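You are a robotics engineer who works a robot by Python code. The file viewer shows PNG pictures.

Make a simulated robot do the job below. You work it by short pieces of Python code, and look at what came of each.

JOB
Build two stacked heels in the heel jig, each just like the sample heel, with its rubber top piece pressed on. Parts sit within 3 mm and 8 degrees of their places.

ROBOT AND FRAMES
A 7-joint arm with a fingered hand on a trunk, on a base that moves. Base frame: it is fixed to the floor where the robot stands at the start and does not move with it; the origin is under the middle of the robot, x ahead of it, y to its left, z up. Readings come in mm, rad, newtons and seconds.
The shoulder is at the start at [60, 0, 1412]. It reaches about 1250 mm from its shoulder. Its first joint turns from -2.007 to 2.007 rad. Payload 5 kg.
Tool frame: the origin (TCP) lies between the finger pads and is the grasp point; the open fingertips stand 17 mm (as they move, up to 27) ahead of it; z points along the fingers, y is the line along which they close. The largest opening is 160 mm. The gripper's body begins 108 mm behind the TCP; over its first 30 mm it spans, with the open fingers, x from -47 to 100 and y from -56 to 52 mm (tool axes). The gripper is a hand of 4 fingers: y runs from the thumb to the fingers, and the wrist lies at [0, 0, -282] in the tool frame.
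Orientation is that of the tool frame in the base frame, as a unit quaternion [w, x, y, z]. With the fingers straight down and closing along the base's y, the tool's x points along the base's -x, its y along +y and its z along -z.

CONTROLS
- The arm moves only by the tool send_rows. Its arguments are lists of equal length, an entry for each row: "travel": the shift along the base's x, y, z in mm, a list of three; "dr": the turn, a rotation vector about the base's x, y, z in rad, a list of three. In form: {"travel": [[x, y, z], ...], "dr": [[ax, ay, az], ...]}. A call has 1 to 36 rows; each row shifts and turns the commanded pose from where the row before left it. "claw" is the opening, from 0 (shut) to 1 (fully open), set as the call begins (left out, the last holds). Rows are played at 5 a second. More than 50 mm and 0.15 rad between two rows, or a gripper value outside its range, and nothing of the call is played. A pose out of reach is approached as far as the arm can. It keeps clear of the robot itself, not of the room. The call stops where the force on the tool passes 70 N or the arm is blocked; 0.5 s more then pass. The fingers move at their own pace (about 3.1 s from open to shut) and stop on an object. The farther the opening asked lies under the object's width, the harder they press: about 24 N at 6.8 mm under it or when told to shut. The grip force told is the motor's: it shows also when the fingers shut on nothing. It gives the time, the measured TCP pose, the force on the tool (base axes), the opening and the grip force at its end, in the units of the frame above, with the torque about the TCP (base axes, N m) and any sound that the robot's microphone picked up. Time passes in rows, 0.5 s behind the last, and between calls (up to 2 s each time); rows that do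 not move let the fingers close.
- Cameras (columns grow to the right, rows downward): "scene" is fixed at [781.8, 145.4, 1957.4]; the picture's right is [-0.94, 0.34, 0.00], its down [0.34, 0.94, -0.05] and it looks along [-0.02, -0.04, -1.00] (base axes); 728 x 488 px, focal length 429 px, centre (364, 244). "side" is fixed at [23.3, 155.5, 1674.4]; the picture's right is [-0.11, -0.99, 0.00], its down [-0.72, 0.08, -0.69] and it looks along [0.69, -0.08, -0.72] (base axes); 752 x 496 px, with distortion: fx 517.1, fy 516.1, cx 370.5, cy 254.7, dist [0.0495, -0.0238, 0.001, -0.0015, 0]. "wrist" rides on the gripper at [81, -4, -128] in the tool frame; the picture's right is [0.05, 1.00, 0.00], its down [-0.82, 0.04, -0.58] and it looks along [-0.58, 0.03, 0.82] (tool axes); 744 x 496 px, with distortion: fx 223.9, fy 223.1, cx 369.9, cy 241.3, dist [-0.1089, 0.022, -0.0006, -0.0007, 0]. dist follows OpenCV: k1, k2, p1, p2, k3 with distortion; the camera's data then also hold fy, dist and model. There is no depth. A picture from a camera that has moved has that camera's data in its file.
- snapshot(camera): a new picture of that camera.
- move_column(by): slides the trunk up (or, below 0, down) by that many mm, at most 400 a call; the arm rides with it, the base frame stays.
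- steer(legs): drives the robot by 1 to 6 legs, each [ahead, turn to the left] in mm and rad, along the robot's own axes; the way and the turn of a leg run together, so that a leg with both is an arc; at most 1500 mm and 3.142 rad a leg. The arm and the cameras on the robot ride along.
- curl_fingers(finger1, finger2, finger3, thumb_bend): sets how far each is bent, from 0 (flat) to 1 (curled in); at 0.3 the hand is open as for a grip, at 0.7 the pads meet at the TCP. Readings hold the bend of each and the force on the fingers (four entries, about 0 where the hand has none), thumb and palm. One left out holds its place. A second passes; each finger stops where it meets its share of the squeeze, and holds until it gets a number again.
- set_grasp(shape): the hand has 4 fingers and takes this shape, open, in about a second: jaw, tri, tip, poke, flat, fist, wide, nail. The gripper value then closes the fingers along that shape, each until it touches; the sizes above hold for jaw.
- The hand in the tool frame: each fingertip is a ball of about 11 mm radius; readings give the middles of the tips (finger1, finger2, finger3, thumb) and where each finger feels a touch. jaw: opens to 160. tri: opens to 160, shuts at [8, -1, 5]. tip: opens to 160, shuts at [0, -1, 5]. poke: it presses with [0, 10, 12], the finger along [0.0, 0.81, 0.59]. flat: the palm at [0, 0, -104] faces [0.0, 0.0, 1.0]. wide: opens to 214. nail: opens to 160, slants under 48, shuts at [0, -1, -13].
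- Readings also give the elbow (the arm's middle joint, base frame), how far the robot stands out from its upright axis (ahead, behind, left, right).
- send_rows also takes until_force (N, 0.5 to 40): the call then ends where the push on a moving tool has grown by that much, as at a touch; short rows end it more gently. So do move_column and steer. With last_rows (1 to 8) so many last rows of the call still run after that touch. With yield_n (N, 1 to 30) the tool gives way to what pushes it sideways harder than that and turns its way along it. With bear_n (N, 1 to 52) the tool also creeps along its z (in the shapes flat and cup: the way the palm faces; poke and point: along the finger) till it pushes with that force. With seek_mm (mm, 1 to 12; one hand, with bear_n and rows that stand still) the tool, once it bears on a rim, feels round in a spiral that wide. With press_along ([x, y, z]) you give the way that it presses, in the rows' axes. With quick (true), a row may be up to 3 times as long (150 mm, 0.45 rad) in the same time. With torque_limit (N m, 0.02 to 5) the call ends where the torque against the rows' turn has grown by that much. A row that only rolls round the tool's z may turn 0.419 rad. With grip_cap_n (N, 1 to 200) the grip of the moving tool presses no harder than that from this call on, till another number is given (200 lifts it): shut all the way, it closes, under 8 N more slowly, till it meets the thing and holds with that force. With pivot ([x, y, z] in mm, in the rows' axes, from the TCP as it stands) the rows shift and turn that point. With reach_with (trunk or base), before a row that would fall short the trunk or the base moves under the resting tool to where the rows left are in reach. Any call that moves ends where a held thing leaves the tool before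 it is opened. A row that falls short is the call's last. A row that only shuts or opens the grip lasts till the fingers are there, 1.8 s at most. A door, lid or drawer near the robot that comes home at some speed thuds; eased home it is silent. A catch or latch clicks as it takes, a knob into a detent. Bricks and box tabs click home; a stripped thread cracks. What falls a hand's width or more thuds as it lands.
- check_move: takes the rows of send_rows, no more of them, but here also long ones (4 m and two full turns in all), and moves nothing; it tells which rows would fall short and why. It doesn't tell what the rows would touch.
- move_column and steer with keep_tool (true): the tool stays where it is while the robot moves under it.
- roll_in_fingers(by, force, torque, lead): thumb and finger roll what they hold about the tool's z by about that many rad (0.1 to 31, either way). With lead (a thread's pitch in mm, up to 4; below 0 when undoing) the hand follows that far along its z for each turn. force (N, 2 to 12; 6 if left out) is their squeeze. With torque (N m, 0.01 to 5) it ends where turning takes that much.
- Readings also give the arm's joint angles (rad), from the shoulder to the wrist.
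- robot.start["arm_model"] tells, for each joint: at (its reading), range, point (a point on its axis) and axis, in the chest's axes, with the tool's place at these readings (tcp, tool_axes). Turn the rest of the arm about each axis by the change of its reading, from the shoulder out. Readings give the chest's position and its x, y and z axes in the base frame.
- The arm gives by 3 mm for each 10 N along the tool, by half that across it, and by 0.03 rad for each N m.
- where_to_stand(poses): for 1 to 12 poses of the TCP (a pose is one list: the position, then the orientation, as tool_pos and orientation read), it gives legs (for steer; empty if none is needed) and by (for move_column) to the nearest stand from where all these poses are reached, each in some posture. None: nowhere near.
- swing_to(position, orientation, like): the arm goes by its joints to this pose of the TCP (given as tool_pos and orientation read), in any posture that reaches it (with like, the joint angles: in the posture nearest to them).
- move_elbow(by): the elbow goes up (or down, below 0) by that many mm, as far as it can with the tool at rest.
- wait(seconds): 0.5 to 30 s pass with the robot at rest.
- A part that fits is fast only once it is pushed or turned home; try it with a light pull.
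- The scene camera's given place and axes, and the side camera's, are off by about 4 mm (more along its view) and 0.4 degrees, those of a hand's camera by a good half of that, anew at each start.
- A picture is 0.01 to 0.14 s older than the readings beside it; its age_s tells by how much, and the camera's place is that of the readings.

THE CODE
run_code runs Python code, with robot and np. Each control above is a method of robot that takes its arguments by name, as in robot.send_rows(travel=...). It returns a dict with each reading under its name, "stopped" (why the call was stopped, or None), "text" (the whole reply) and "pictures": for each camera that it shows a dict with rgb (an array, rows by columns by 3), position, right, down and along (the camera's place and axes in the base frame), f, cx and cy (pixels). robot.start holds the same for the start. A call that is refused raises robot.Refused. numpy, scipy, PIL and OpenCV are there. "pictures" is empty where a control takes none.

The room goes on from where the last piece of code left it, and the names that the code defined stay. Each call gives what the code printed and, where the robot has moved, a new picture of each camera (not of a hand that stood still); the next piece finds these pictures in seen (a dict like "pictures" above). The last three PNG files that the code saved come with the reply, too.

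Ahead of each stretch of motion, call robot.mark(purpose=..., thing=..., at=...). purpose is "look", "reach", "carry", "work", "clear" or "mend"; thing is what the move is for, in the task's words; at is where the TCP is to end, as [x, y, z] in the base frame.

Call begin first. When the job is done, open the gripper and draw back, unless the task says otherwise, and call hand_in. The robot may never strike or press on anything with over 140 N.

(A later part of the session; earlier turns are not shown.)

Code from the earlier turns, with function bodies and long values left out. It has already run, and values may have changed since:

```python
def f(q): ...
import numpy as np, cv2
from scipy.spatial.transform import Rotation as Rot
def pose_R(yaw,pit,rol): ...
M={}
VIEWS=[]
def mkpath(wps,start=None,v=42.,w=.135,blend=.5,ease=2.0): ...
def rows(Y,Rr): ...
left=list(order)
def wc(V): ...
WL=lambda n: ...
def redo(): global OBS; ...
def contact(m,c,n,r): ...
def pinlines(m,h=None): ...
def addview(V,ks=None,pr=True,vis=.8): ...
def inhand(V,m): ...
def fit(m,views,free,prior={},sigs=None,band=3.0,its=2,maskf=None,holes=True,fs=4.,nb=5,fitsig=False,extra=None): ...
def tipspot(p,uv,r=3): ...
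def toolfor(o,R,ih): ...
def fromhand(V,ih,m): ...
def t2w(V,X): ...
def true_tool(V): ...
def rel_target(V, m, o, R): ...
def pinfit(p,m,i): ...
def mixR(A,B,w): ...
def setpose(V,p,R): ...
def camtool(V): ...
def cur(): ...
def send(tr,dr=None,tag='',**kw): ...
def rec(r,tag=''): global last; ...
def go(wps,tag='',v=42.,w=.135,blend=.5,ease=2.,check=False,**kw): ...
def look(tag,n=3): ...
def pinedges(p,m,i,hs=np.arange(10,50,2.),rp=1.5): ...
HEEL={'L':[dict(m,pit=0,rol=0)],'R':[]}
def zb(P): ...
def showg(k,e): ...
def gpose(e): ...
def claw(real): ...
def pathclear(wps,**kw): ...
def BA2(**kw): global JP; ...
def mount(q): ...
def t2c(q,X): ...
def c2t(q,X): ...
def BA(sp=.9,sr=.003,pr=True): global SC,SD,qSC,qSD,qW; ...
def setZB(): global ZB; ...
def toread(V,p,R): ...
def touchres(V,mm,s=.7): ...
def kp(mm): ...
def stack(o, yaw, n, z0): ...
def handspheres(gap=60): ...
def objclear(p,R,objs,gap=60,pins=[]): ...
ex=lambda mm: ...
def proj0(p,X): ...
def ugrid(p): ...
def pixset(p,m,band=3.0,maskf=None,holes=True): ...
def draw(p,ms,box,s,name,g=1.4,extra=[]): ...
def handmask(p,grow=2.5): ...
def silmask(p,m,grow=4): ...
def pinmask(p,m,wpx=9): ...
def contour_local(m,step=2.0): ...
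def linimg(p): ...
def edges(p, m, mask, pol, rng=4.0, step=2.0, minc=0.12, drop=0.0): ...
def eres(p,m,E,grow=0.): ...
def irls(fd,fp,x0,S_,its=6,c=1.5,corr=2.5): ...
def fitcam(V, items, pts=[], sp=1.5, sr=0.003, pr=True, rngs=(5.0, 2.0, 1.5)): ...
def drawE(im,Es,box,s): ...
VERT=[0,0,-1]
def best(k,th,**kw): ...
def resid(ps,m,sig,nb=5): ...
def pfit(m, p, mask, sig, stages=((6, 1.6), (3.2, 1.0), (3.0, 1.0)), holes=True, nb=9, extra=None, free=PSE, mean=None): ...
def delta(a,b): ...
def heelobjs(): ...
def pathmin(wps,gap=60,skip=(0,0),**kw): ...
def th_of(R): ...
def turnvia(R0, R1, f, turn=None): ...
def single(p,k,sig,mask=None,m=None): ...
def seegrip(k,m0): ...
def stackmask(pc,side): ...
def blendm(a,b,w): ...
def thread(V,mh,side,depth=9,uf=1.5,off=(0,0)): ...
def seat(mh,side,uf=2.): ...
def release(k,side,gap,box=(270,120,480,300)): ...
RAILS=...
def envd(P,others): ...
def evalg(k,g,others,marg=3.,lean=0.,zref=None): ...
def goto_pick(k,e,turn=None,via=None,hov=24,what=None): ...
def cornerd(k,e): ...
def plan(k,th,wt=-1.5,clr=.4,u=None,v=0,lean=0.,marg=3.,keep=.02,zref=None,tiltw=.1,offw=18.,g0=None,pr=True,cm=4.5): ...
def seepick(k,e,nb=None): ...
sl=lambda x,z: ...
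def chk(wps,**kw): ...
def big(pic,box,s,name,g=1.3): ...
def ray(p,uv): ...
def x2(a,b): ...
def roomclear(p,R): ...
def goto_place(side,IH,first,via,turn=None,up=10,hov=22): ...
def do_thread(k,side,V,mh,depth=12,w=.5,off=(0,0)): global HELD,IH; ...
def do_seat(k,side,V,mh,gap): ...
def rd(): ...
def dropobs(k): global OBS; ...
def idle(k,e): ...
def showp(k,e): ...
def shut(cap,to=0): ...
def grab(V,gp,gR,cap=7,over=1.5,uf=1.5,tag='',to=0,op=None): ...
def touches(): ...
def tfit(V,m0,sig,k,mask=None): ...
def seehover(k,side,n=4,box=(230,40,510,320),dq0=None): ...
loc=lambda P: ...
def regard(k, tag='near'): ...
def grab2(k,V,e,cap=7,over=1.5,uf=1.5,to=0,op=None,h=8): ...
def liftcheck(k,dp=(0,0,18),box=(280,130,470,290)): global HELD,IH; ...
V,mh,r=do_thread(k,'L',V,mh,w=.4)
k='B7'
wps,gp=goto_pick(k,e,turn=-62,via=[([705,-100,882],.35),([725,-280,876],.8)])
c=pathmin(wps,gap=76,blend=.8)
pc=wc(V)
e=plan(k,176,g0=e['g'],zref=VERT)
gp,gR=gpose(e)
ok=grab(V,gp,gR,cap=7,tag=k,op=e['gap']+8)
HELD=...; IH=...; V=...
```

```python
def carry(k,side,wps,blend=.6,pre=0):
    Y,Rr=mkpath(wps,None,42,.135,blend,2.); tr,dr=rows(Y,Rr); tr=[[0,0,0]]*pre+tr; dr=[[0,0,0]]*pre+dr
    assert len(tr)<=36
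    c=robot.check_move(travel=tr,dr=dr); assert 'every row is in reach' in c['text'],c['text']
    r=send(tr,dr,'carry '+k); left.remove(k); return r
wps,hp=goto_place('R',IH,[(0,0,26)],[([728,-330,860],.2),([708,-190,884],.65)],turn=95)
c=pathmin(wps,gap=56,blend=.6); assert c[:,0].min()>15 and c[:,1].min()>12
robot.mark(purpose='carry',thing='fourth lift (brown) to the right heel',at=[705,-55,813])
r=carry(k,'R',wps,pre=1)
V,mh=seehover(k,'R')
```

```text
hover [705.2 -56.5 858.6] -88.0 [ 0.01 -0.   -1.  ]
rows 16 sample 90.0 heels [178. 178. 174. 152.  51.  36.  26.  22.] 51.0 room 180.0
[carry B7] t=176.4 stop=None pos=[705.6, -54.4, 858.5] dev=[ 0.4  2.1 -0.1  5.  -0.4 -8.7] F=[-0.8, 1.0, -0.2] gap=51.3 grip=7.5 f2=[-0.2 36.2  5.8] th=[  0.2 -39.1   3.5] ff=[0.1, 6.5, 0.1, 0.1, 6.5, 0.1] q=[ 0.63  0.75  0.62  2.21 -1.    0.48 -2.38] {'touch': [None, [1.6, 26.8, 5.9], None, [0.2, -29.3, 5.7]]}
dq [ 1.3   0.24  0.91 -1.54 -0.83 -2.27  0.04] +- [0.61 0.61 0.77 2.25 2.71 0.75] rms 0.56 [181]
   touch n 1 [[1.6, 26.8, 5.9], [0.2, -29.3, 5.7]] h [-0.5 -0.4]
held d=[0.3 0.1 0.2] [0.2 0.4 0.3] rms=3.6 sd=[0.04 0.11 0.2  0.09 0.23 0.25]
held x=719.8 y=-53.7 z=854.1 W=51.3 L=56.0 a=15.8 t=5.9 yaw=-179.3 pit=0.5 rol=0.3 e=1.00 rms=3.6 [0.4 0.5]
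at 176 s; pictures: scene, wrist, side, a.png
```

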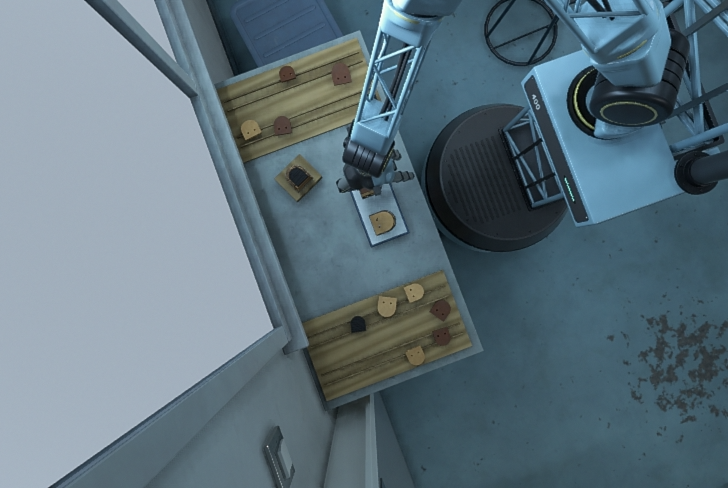

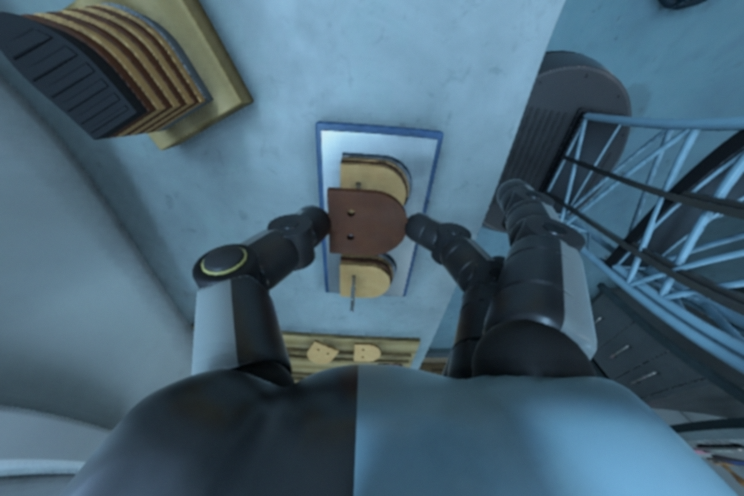

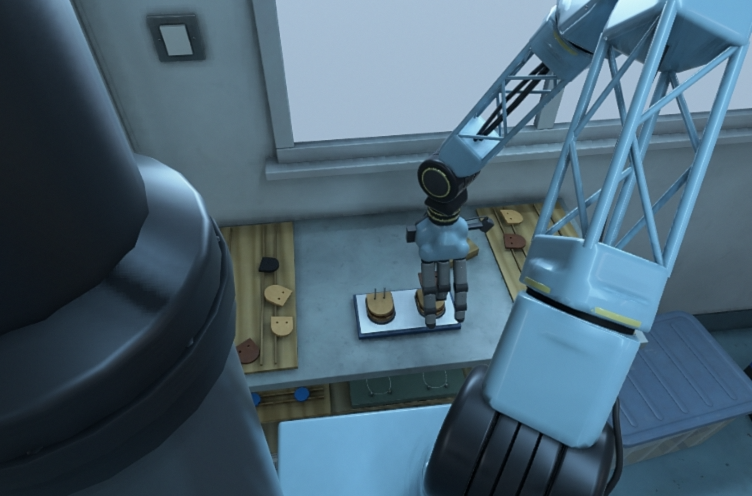

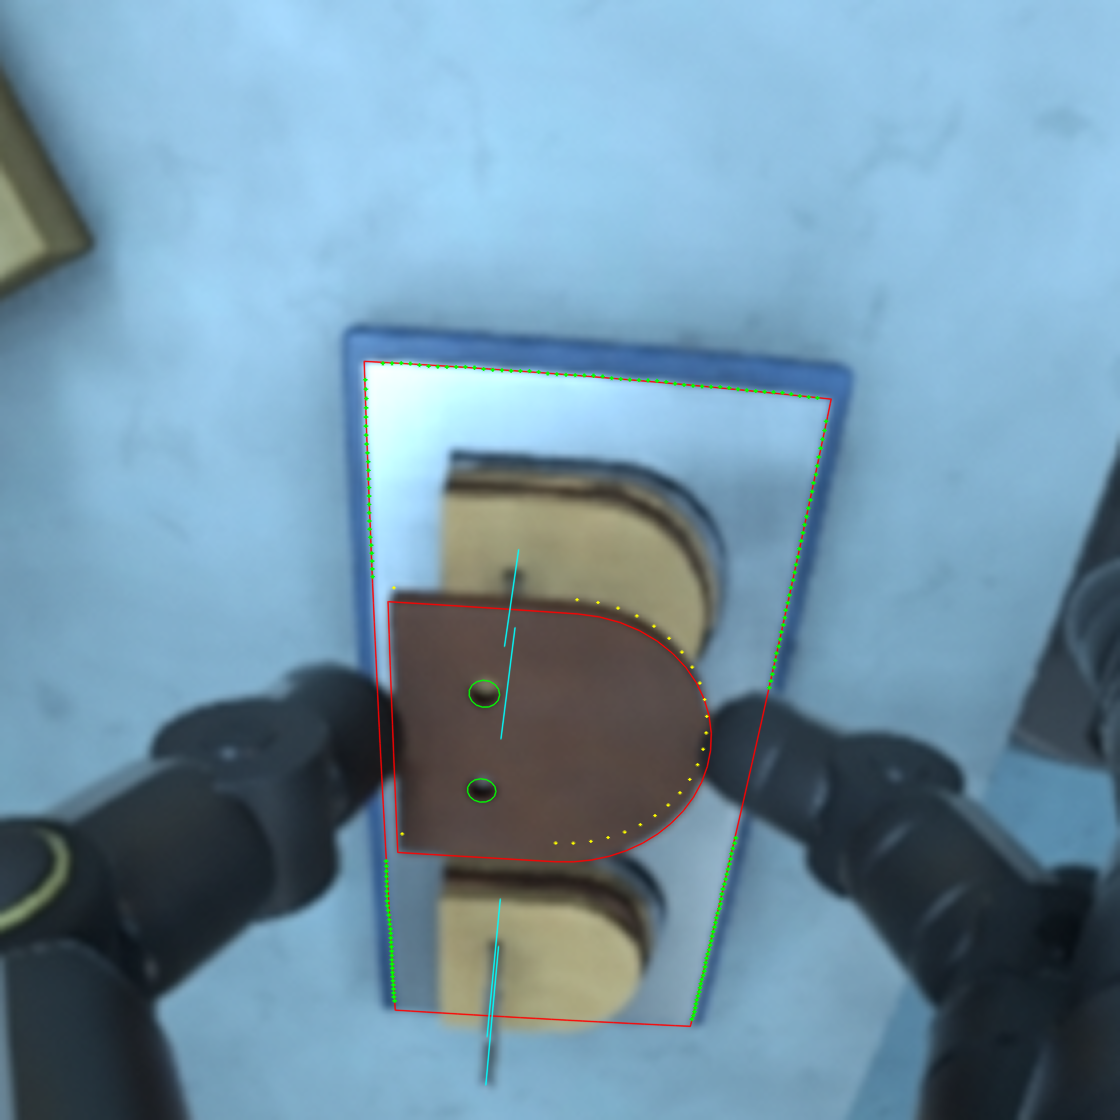

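```python
def place(k,side,V,mh,gap,w=.5,uf=1.7,off=(0,0)):
    mh=blendm(fromhand(V,IH,HELD),mh,w); hb=HEEL[side][0]; ZT=hb['z']+54.5; Rj=pose_R(hb['yaw'],0,0)
    a,Ra=rel_target(V,mh,np.array([hb['x']+off[0],hb['y']+off[1],ZT+mh['t']+2.]),Rj); p,R=cur(); rv=Rot.from_matrix(Ra@R.T).as_rotvec()
    print('   corr',(a-p).round(1),np.degrees(rv).round(1)); n=max(2,int(np.ceil(max(np.linalg.norm(a-p)/3.5,np.linalg.norm(rv)/.04))))
    D=ZT+2.-HEEL[side][-1]['z']; dz=[1.,1.5,2,2]; mid=D-6.5-3.5
    if mid>0: nr=int(np.ceil(mid/4.9)); dz+=[mid/nr]*nr
    else: dz=[x*(D-3.5)/6.5 for x in dz]
    dz+=[2,1.5,1.]
    tr=[(a-p)/n]*n+[[0,0,-x] for x in dz]
    r=send(tr,[rv/n]*n+[[0,0,0]]*(len(tr)-n),tag='seat',until_force=uf); rest=D-(a[2]-cur()[0][2]); print('   %.1f over the seat (of %.1f)'%(rest,D))
    if rest<3.5: return release(k,side,gap)
    print('NOT RELEASED')
out=place(k,'R',V,mh,69)
```

```text
corr [-2.1 -1.1 -8.5] [0.1 0.3 0.2]
[seat] t=180.0 stop=stopped in row 16: the force on the tool changed by as much  pos=[703.1, -56.7, 814.3] dev=[-0.4 -0.1 -0.  -0.9 -3.5 -0.8] F=[-1.2, -0.8, 1.9] gap=51.1 grip=6.9 f2=[-0.2 36.2  5.8] th=[  0.2 -39.1   3.5] ff=[0.0, 7.4, 0.0, 0.1, 6.4, 0.1] q=[ 0.56  0.82  0.51  2.2  -1.1   0.41 -2.3 ] {'touch': [None, [0.6, 27.7, 6.4], None, [-0.1, -29.2, 4.9]]}
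   3.1 over the seat (of 38.9)
[open] t=181.5 stop=None pos=[703.1, -56.3, 814.1] dev=[-0.3  0.4 -0.2  0.7  4.6 -0.6] F=[0.7, 1.1, 0.3] gap=65.4 grip=0.1 f2=[ 0.1 42.6  5.1] th=[  0.1 -45.3   3.3] ff=[0.0, 0.0, 0.0, 0.0, 0.0, 0.1] q=[ 0.56  0.82  0.52  2.2  -1.09  0.42 -2.31] {'mean force': [-0.22, -0.08, 0.88]}
dq [ 1.73  0.01 -0.02 -2.34 -0.77  1.65  0.15] +- [0.51 0.49 0.54 2.06 2.74 0.67] rms 0.52 [209]
placed d=[-0.2 -0.4  2. ] [0.3 0.  0.9] rms=2.9 sd=[0.06 0.13 0.28 0.16 0.3  0.32]
at 182 s; pictures: scene, wrist, side, a.png
```

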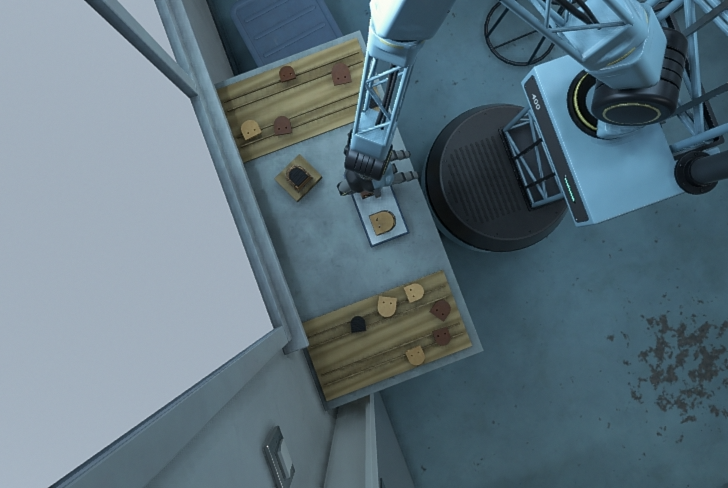

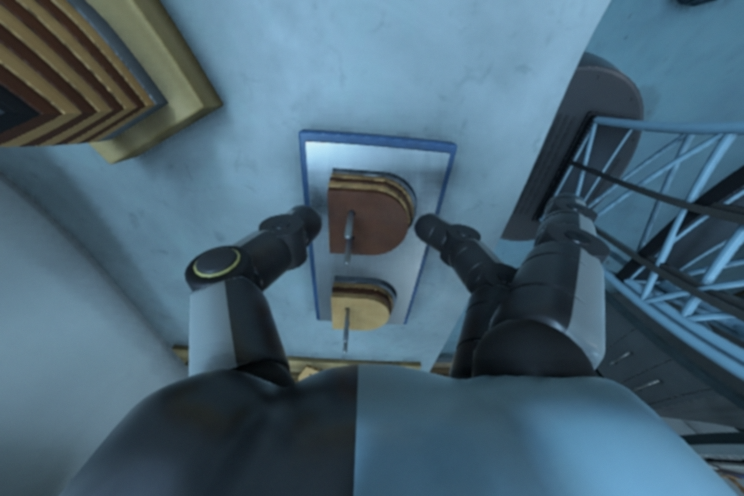

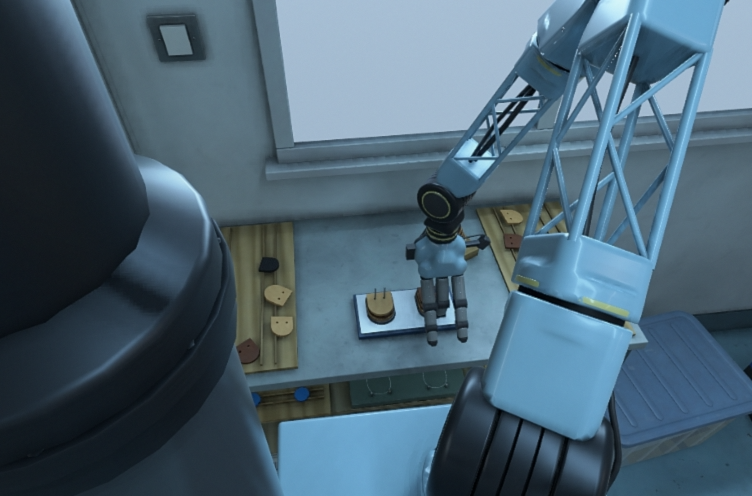

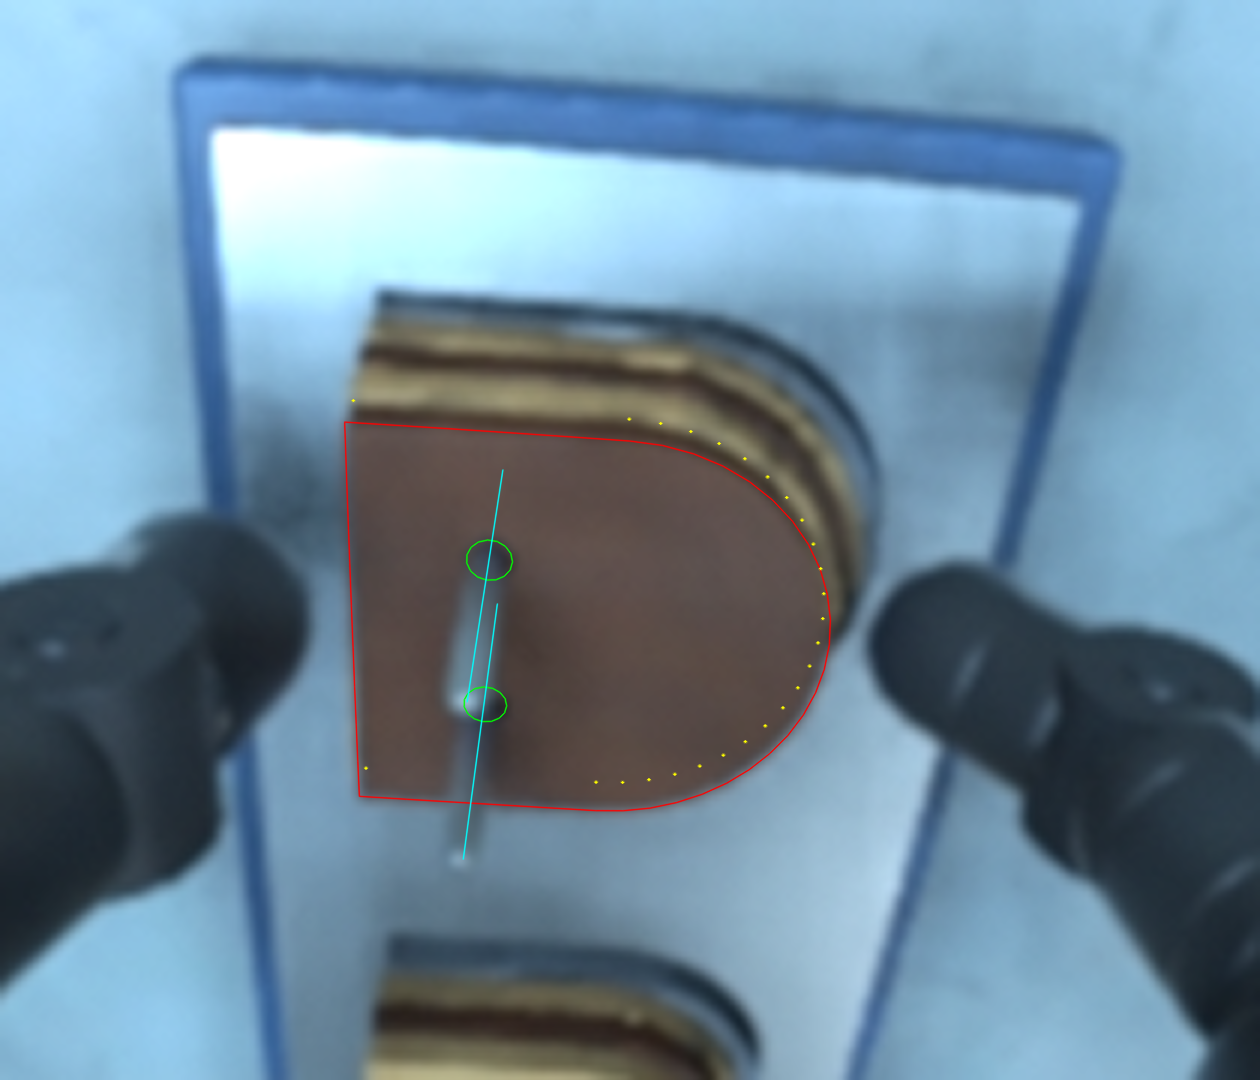

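```python
TH=6.0
for s in 'LR':
    for i,m_ in enumerate(HEEL[s]):
        if i: m_['z']=HEEL[s][0]['z']+.8+6.*i
k='B8'; e=best(k,-87,zref=VERT)
wps,gp=goto_pick(k,e,turn=0,via=[([690,-180,880],.4),([675,-310,872],.8)]); chk(wps); c=pathmin(wps,gap=69,blend=.8)
assert c[:,0].min()>15 and c[3:,1].min()>12
robot.mark(purpose='reach',thing='fourth lift (brown) for the left heel',at=gp.round().tolist())
r=go(wps,'to B8',blend=.8)
V=seepick(k,e); e=plan(k,-87,g0=e['g'],zref=VERT)
```

```text
B8 cost 3.1 th -90 jig 188 uvw [14.   1.2  1.2] dir [-83.   1.] ang [ 6. 11.] w [1.  1.3] off 3 gap 51.5 {'board': 0.0, 'rail': 0.4} {}
      idle {'rail': 1.5, 'board': 3.4} tcp [ 670.3 -382.6  787. ] z [-0.01 -0.   -1.  ]
rows 13 sample 85.0 heels [  1.   6.  16.  27. 266. 286. 287. 285.] 27.0 room 188.0
13 every row is in reach
fingertips at the last pose, as now bent (base frame): [[547.0, -413.0, 825.0], [628.0, -382.0, 805.0], [547.0, -353.0, 824.0], [716.0, -382.0, 806.0]]
rows 13 sample 84.0 heels [  6.   9.  20.  30. 266. 286. 287. 285.] 30.0 room 188.0
[to B8] t=184.6 stop=None pos=[671.7, -382.0, 809.7] dev=[ 1.2  0.6 -1.3  2.9 -0.7  0.8] F=[0.6, 0.6, 0.7] gap=65.4 grip=0.1 f2=[ 0.1 42.6  5.1] th=[  0.1 -45.3   3.3] ff=[0.0, 0.1, 0.0, 0.0, 0.1, 0.1] q=[ 1.27  1.01  0.76  1.94 -1.12  0.7  -2.94] {}
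B8 d=[-1.   0.3  0.7] [-0.6  1.  -0.5] rms=2.2 sd=[0.06 0.24 0.45 0.22 0.29 0.3 ]
jig shift [-0.12 -0.05  0.04]
dq [ 0.83  0.19 -0.58 -1.03 -1.64  2.39] mount [ 0.34  0.91 -0.94]
ZB 768.7 B2 774.7
B8 cost 2.9 th -90 jig 188 uvw [13.8  1.8  1.1] dir [-83.   1.] ang [ 5. 11.] w [0.7 1.3] off 3 gap 51.5 {'board': 0.0, 'rail': 0.4} {}
      idle {'rail': 2.3, 'board': 3.4} tcp [ 670.1 -382.3  787. ] z [-0.01  0.   -1.  ]
at 185 s; pictures: scene, wrist, side, a.png
```

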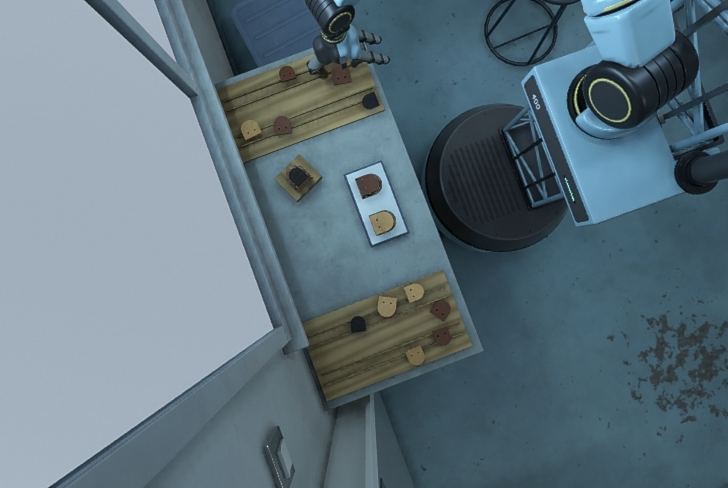

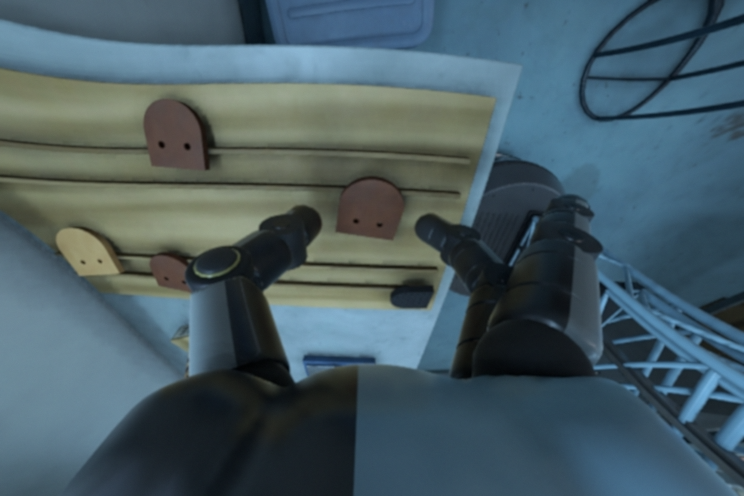

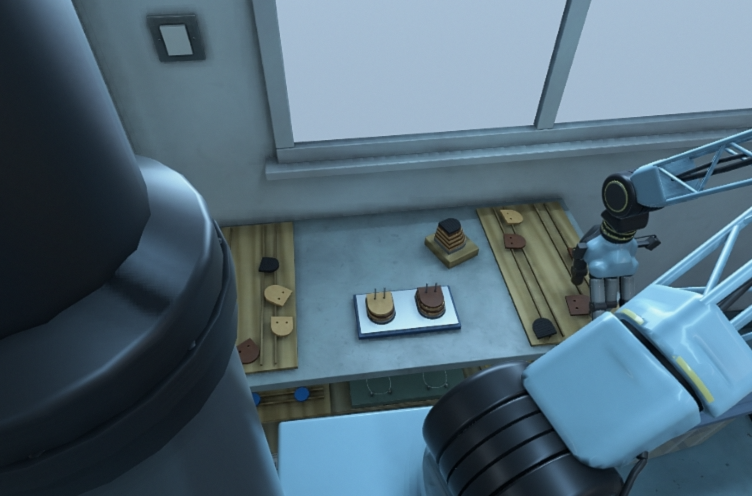

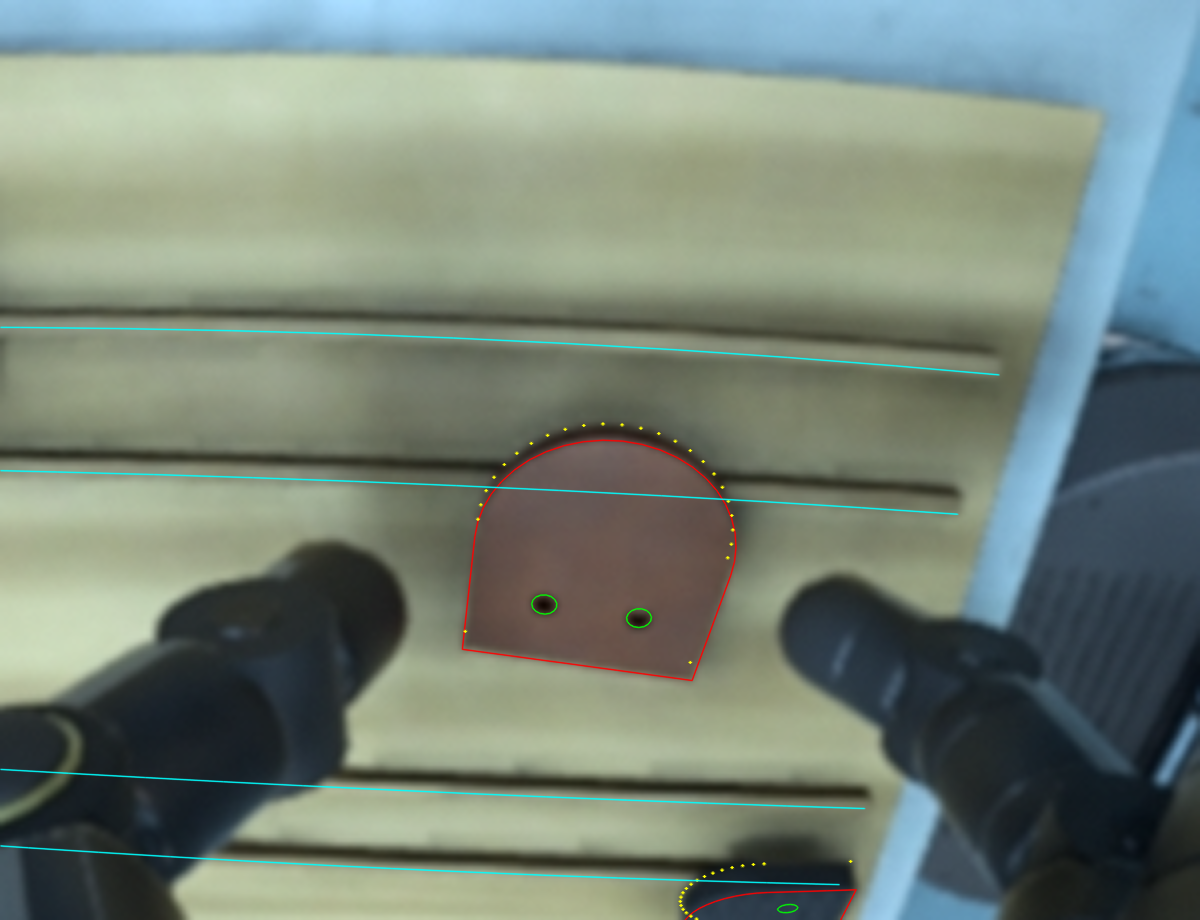

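```python
RAILS[6]-=1.2; RAILS[7]-=1.2
e=plan(k,-89,g0=e['g'],zref=VERT,clr=.7); gp,gR=gpose(e)
ok=grab(V,gp,gR,cap=7,tag=k,op=e['gap']+8)
if ok: V,HELD,IH=seegrip(k,M[k])
```

```text
B8 cost 2.5 th -90 jig 188 uvw [14.2  3.2  1. ] dir [-83.   1.] ang [ 4. 10.] w [0.7 1.2] off 4 gap 51.5 {'board': 0.0, 'rail': 0.7} {}
      idle {'rail': 3.2, 'board': 3.4} tcp [ 670.1 -382.9  787. ] z [-0.01  0.   -1.  ]
[down B8] t=186.5 stop=stopped in row 5: the force on the tool changed by as much a pos=[669.6, -384.4, 787.2] dev=[ 0.4 -1.4 -0.1  1.7 -5.2 -1. ] F=[-0.2, -0.3, 1.6] gap=55.5 grip=0.0 f2=[-0.4 38.5  5.9] th=[ -0.4 -39.3   4.4] ff=[0.0, 0.4, 0.1, 0.0, 0.9, 0.0] q=[ 1.25  1.04  0.72  1.93 -1.15  0.67 -2.9 ] {'touch': [None, [3.1, 37.1, 17.6], None, [3.1, -44.3, 19.1]]}
   stopped -0.4 mm over the plan
[close] t=187.2 stop=None pos=[668.8, -383.5, 787.3] dev=[-0.5 -0.1  0.   1.2 -3.6 -0.7] F=[-0.2, 0.7, 0.4] gap=48.5 grip=6.0 f2=[ 0.5 34.8  6.2] th=[  0.7 -36.2   4. ] ff=[0.0, 1.2, 0.0, 0.0, 1.4, 0.1] q=[ 1.25  1.03  0.72  1.93 -1.15  0.67 -2.9 ] {'mean force': [0.09, 0.01, 0.71], 'touch': [None, [1.0, 26.4, 7.7], None, [-1.1, -25.6, 7.7]]}
   idle [[30.0, 125.0, -15.0], [-29.0, 125.0, -14.0]]
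   touch angles [11, 19]
B8 d=[-0.5 -0.2 -1.7] [-0.2  0.8 -0.2] rms=2.0 sd=[0.05 0.22 0.36 0.19 0.25 0.24]
   in hand [-14.25  -1.4   10.05] touch in part [array([ 18.6, -25.8,   0.2]), array([10.4, 25.6, -0.1])]
at 187 s; pictures: scene, wrist, side, a.png
```

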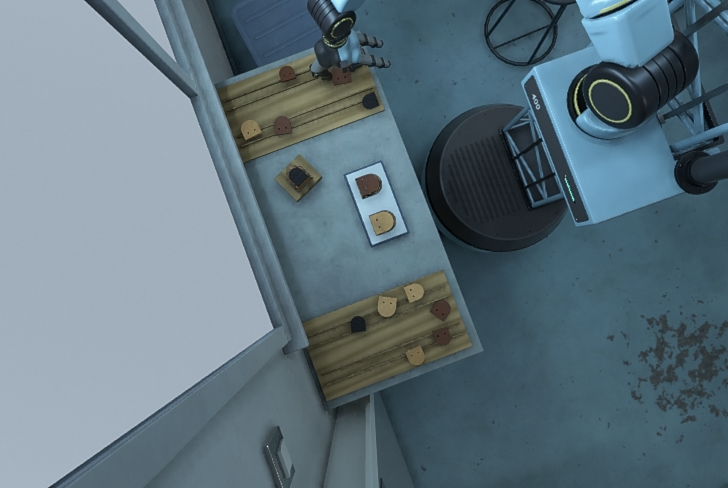

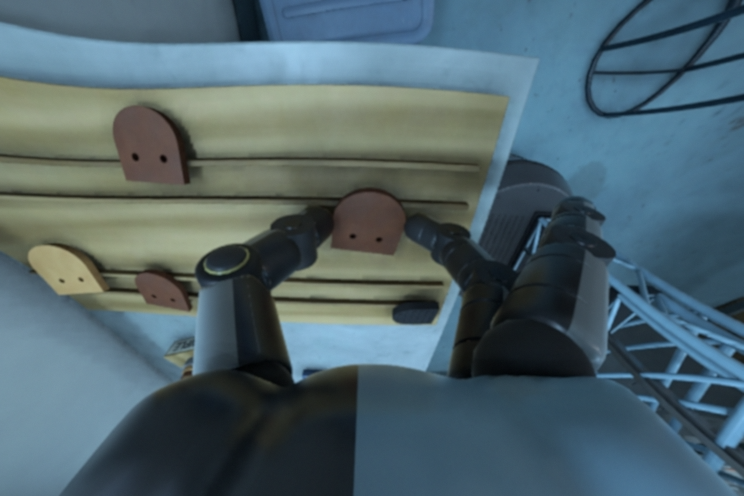

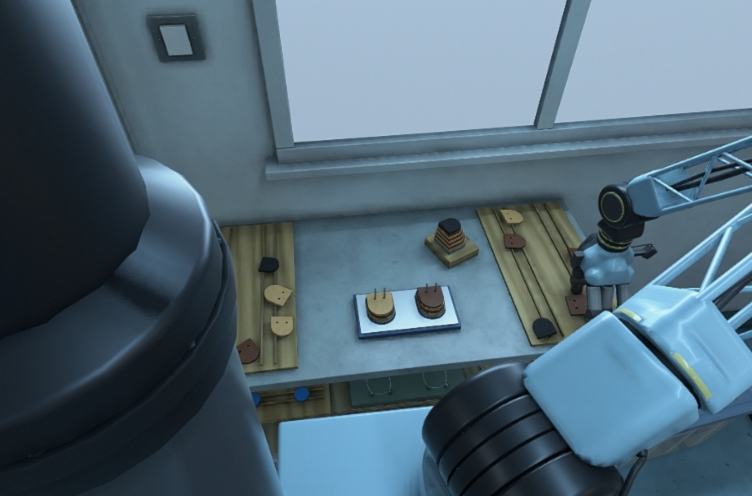

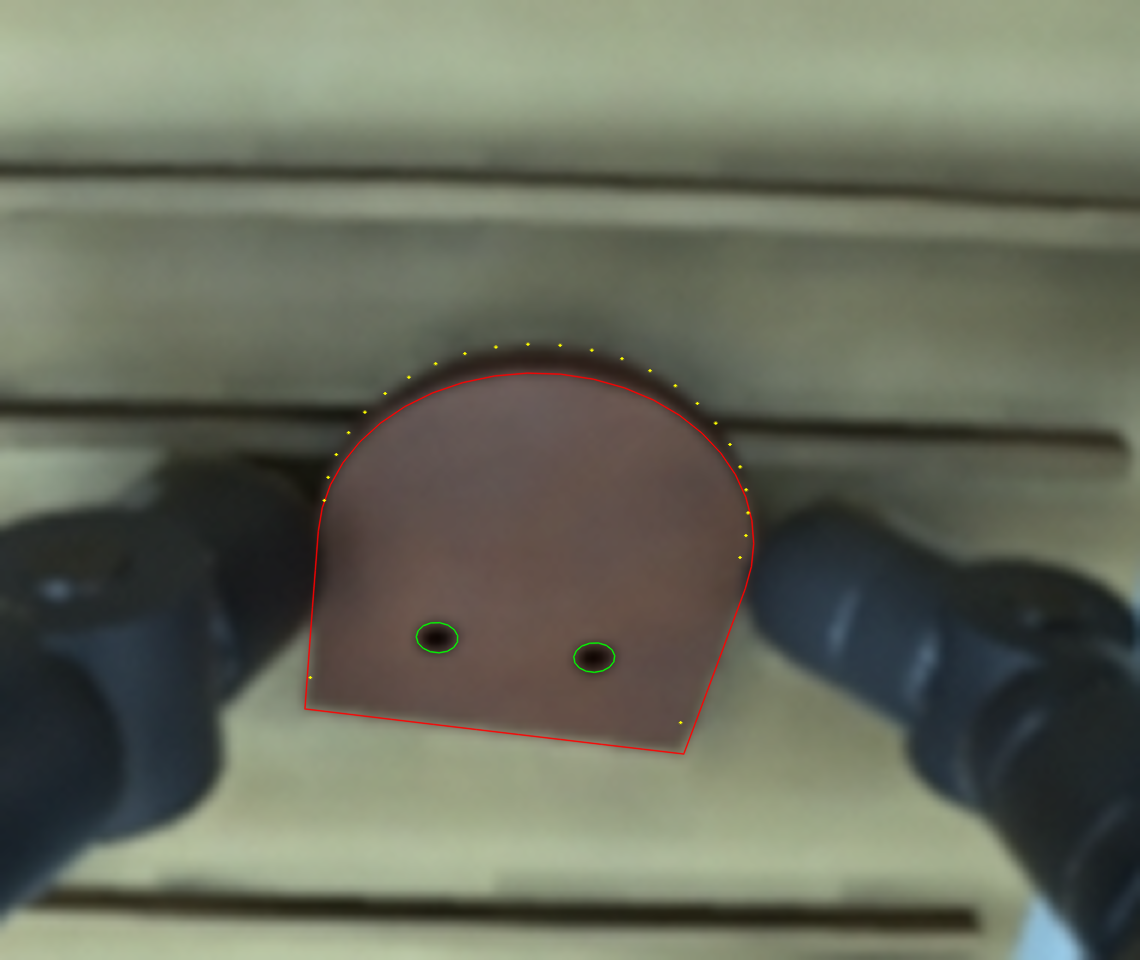

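```python
wps,hp=goto_place('L',IH,[(0,0,26)],[([676,-300,864],.2),([685,-140,888],.6),([697,-20,890],.92)],turn=-82)
c=pathmin(wps,gap=52,blend=.6); assert c[:,0].min()>15 and c[:,1].min()>12
robot.mark(purpose='carry',thing='fourth lift (brown) to the left heel',at=[701,54,816])
r=carry(k,'L',wps,pre=1)
V,mh=seehover(k,'L')
```

```text
hover [700.7  53.5 860.9] -172.4 [ 0.15  0.03 -0.99]
rows 16 sample 132.0 heels [278. 280. 275. 245.  36.  35.  29.  23.] 36.0 room 216.0
[carry B8] t=191.1 stop=None pos=[700.2, 54.2, 860.9] dev=[-0.5  0.7  0.   2.8  5.5  1.3] F=[-0.6, 0.3, 0.3] gap=46.3 grip=6.7 f2=[ 0.1 33.3  5.5] th=[  0.7 -36.2   4. ] ff=[0.0, 5.2, 0.1, 0.0, 4.8, 0.0] q=[ 0.25  0.65  0.4   2.33 -1.31  0.21 -0.36] {'touch': [None, [1.1, 24.6, 9.4], None, [0.3, -26.2, 8.8]]}
dq [-0.46 -0.65 -0.56 -0.16 -0.11  0.14 -0.05] +- [0.59 0.67 0.48 2.56 2.45 1.15] rms 0.27 [181]
   touch n 1 [[1.1, 24.6, 9.4], [0.3, -26.2, 8.8]] h [-0.5  0. ]
held d=[ 0.5 -0.4 -1.3] [ 0.7 -0.6 -0.4] rms=4.4 sd=[0.12 0.04 0.16 0.13 0.16 0.18]
held x=716.0 y=53.7 z=851.1 W=51.3 L=56.0 a=15.8 t=5.9 yaw=-178.3 pit=-0.8 rol=-0.5 e=1.00 rms=4.4 [0.4 0.5]
at 191 s; pictures: scene, wrist, side, a.png
```

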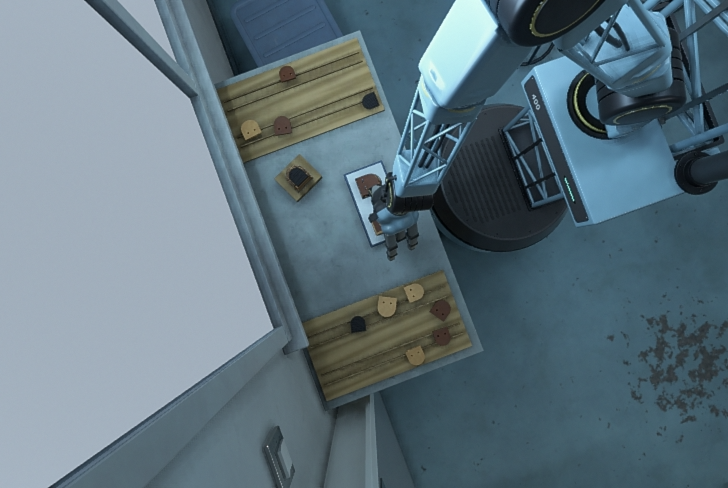

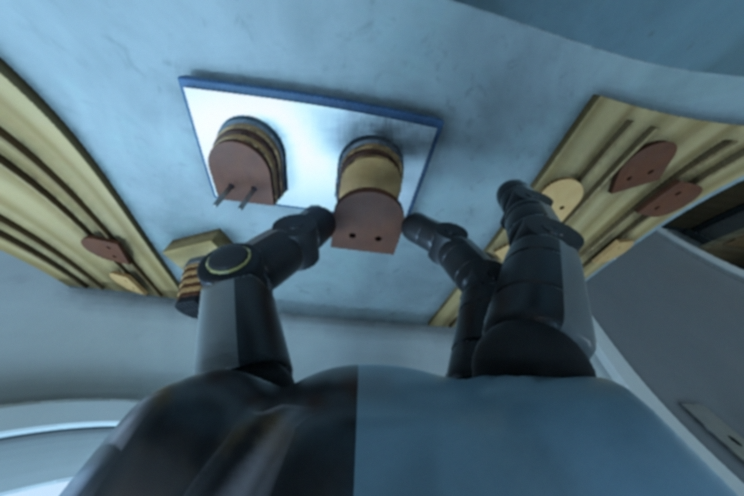

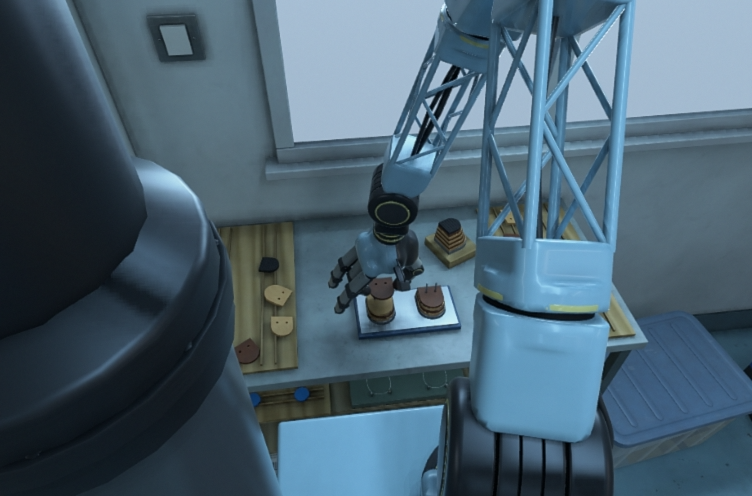

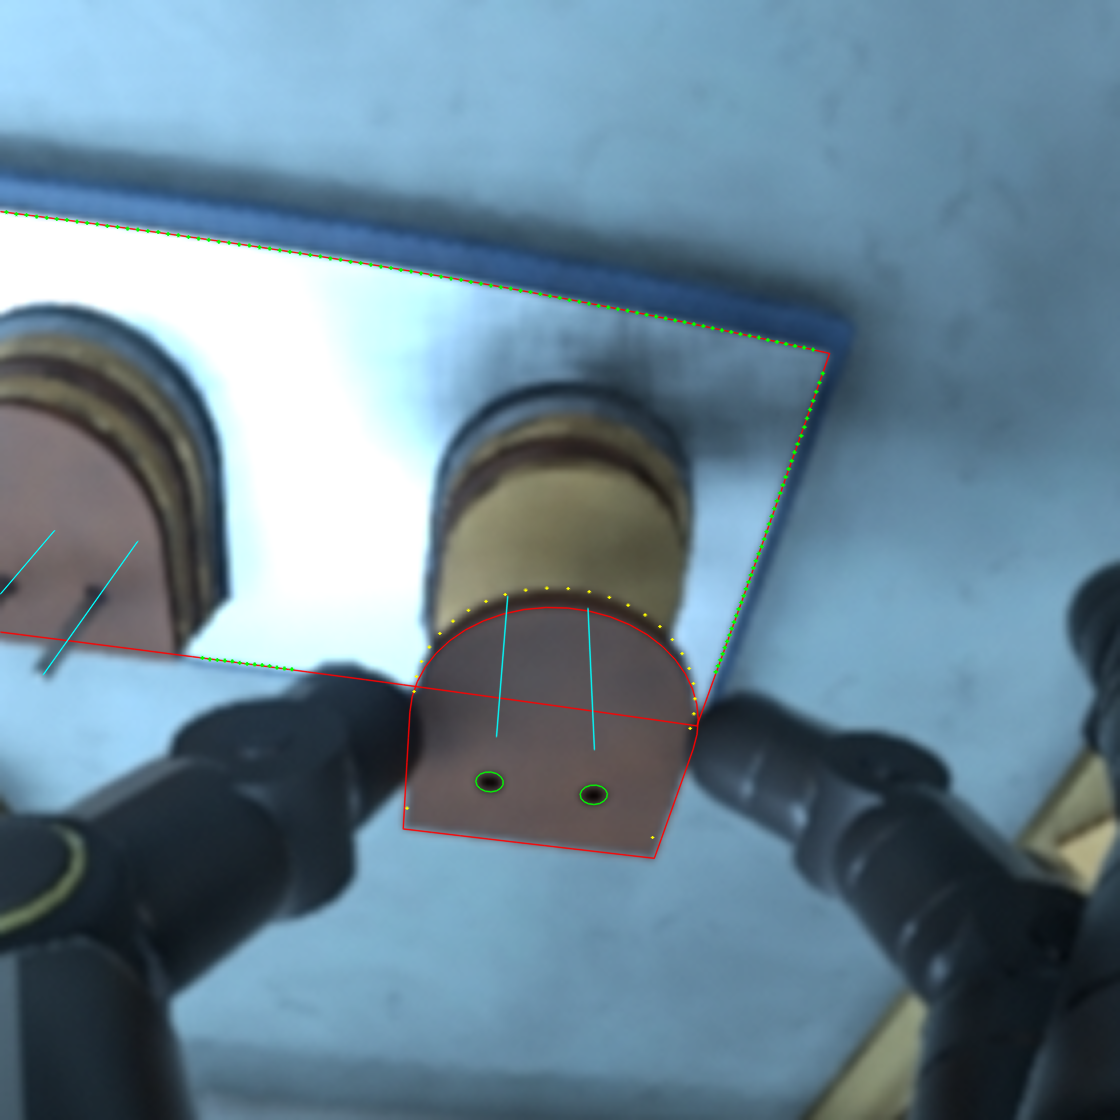

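```python
out=place(k,'L',V,mh,64,w=.8)
```

```text
corr [ 0.4  0.8 -6. ] [-0.4 -0.7 -0.6]
[seat] t=194.5 stop=None pos=[700.7, 55.7, 816.8] dev=[-0.1  1.   0.7  5.8  1.8  4.3] F=[0.3, -0.4, 0.2] gap=45.9 grip=7.3 f2=[ 0.1 33.3  5.5] th=[  0.7 -36.2   4. ] ff=[0.1, 5.2, 0.1, 0.0, 5.4, 0.0] q=[ 0.17  0.73  0.3   2.32 -1.84  0.18  0.17] {'touch': [None, [0.4, 25.3, 8.7], None, [-0.6, -26.2, 8.8]]}
   -0.8 over the seat (of 37.7)
[open] t=196.0 stop=None pos=[700.7, 55.6, 816.8] dev=[-0.   0.6  0.5  4.1  1.2  3. ] F=[0.4, -0.6, 0.5] gap=59.4 grip=0.1 f2=[-0.2 39.6  5.2] th=[  0.1 -41.7   4.1] ff=[0.0, 0.0, 0.0, 0.0, 0.1, 0.1] q=[ 0.17  0.73  0.3   2.32 -1.84  0.18  0.17] {'mean force': [-0.1, 0.02, 0.13]}
dq [-0.   -0.85  0.45  0.46 -0.24 -0.84 -0.06] +- [0.47 0.58 0.4  2.45 2.54 0.92] rms 0.50 [159]
placed d=[ 0.4  0.4 -0.2] [-0.1 -0.3  0.7] rms=3.8 sd=[0.21 0.07 0.28 0.19 0.23 0.31]
at 196 s; pictures: scene, wrist, side, a.png
```

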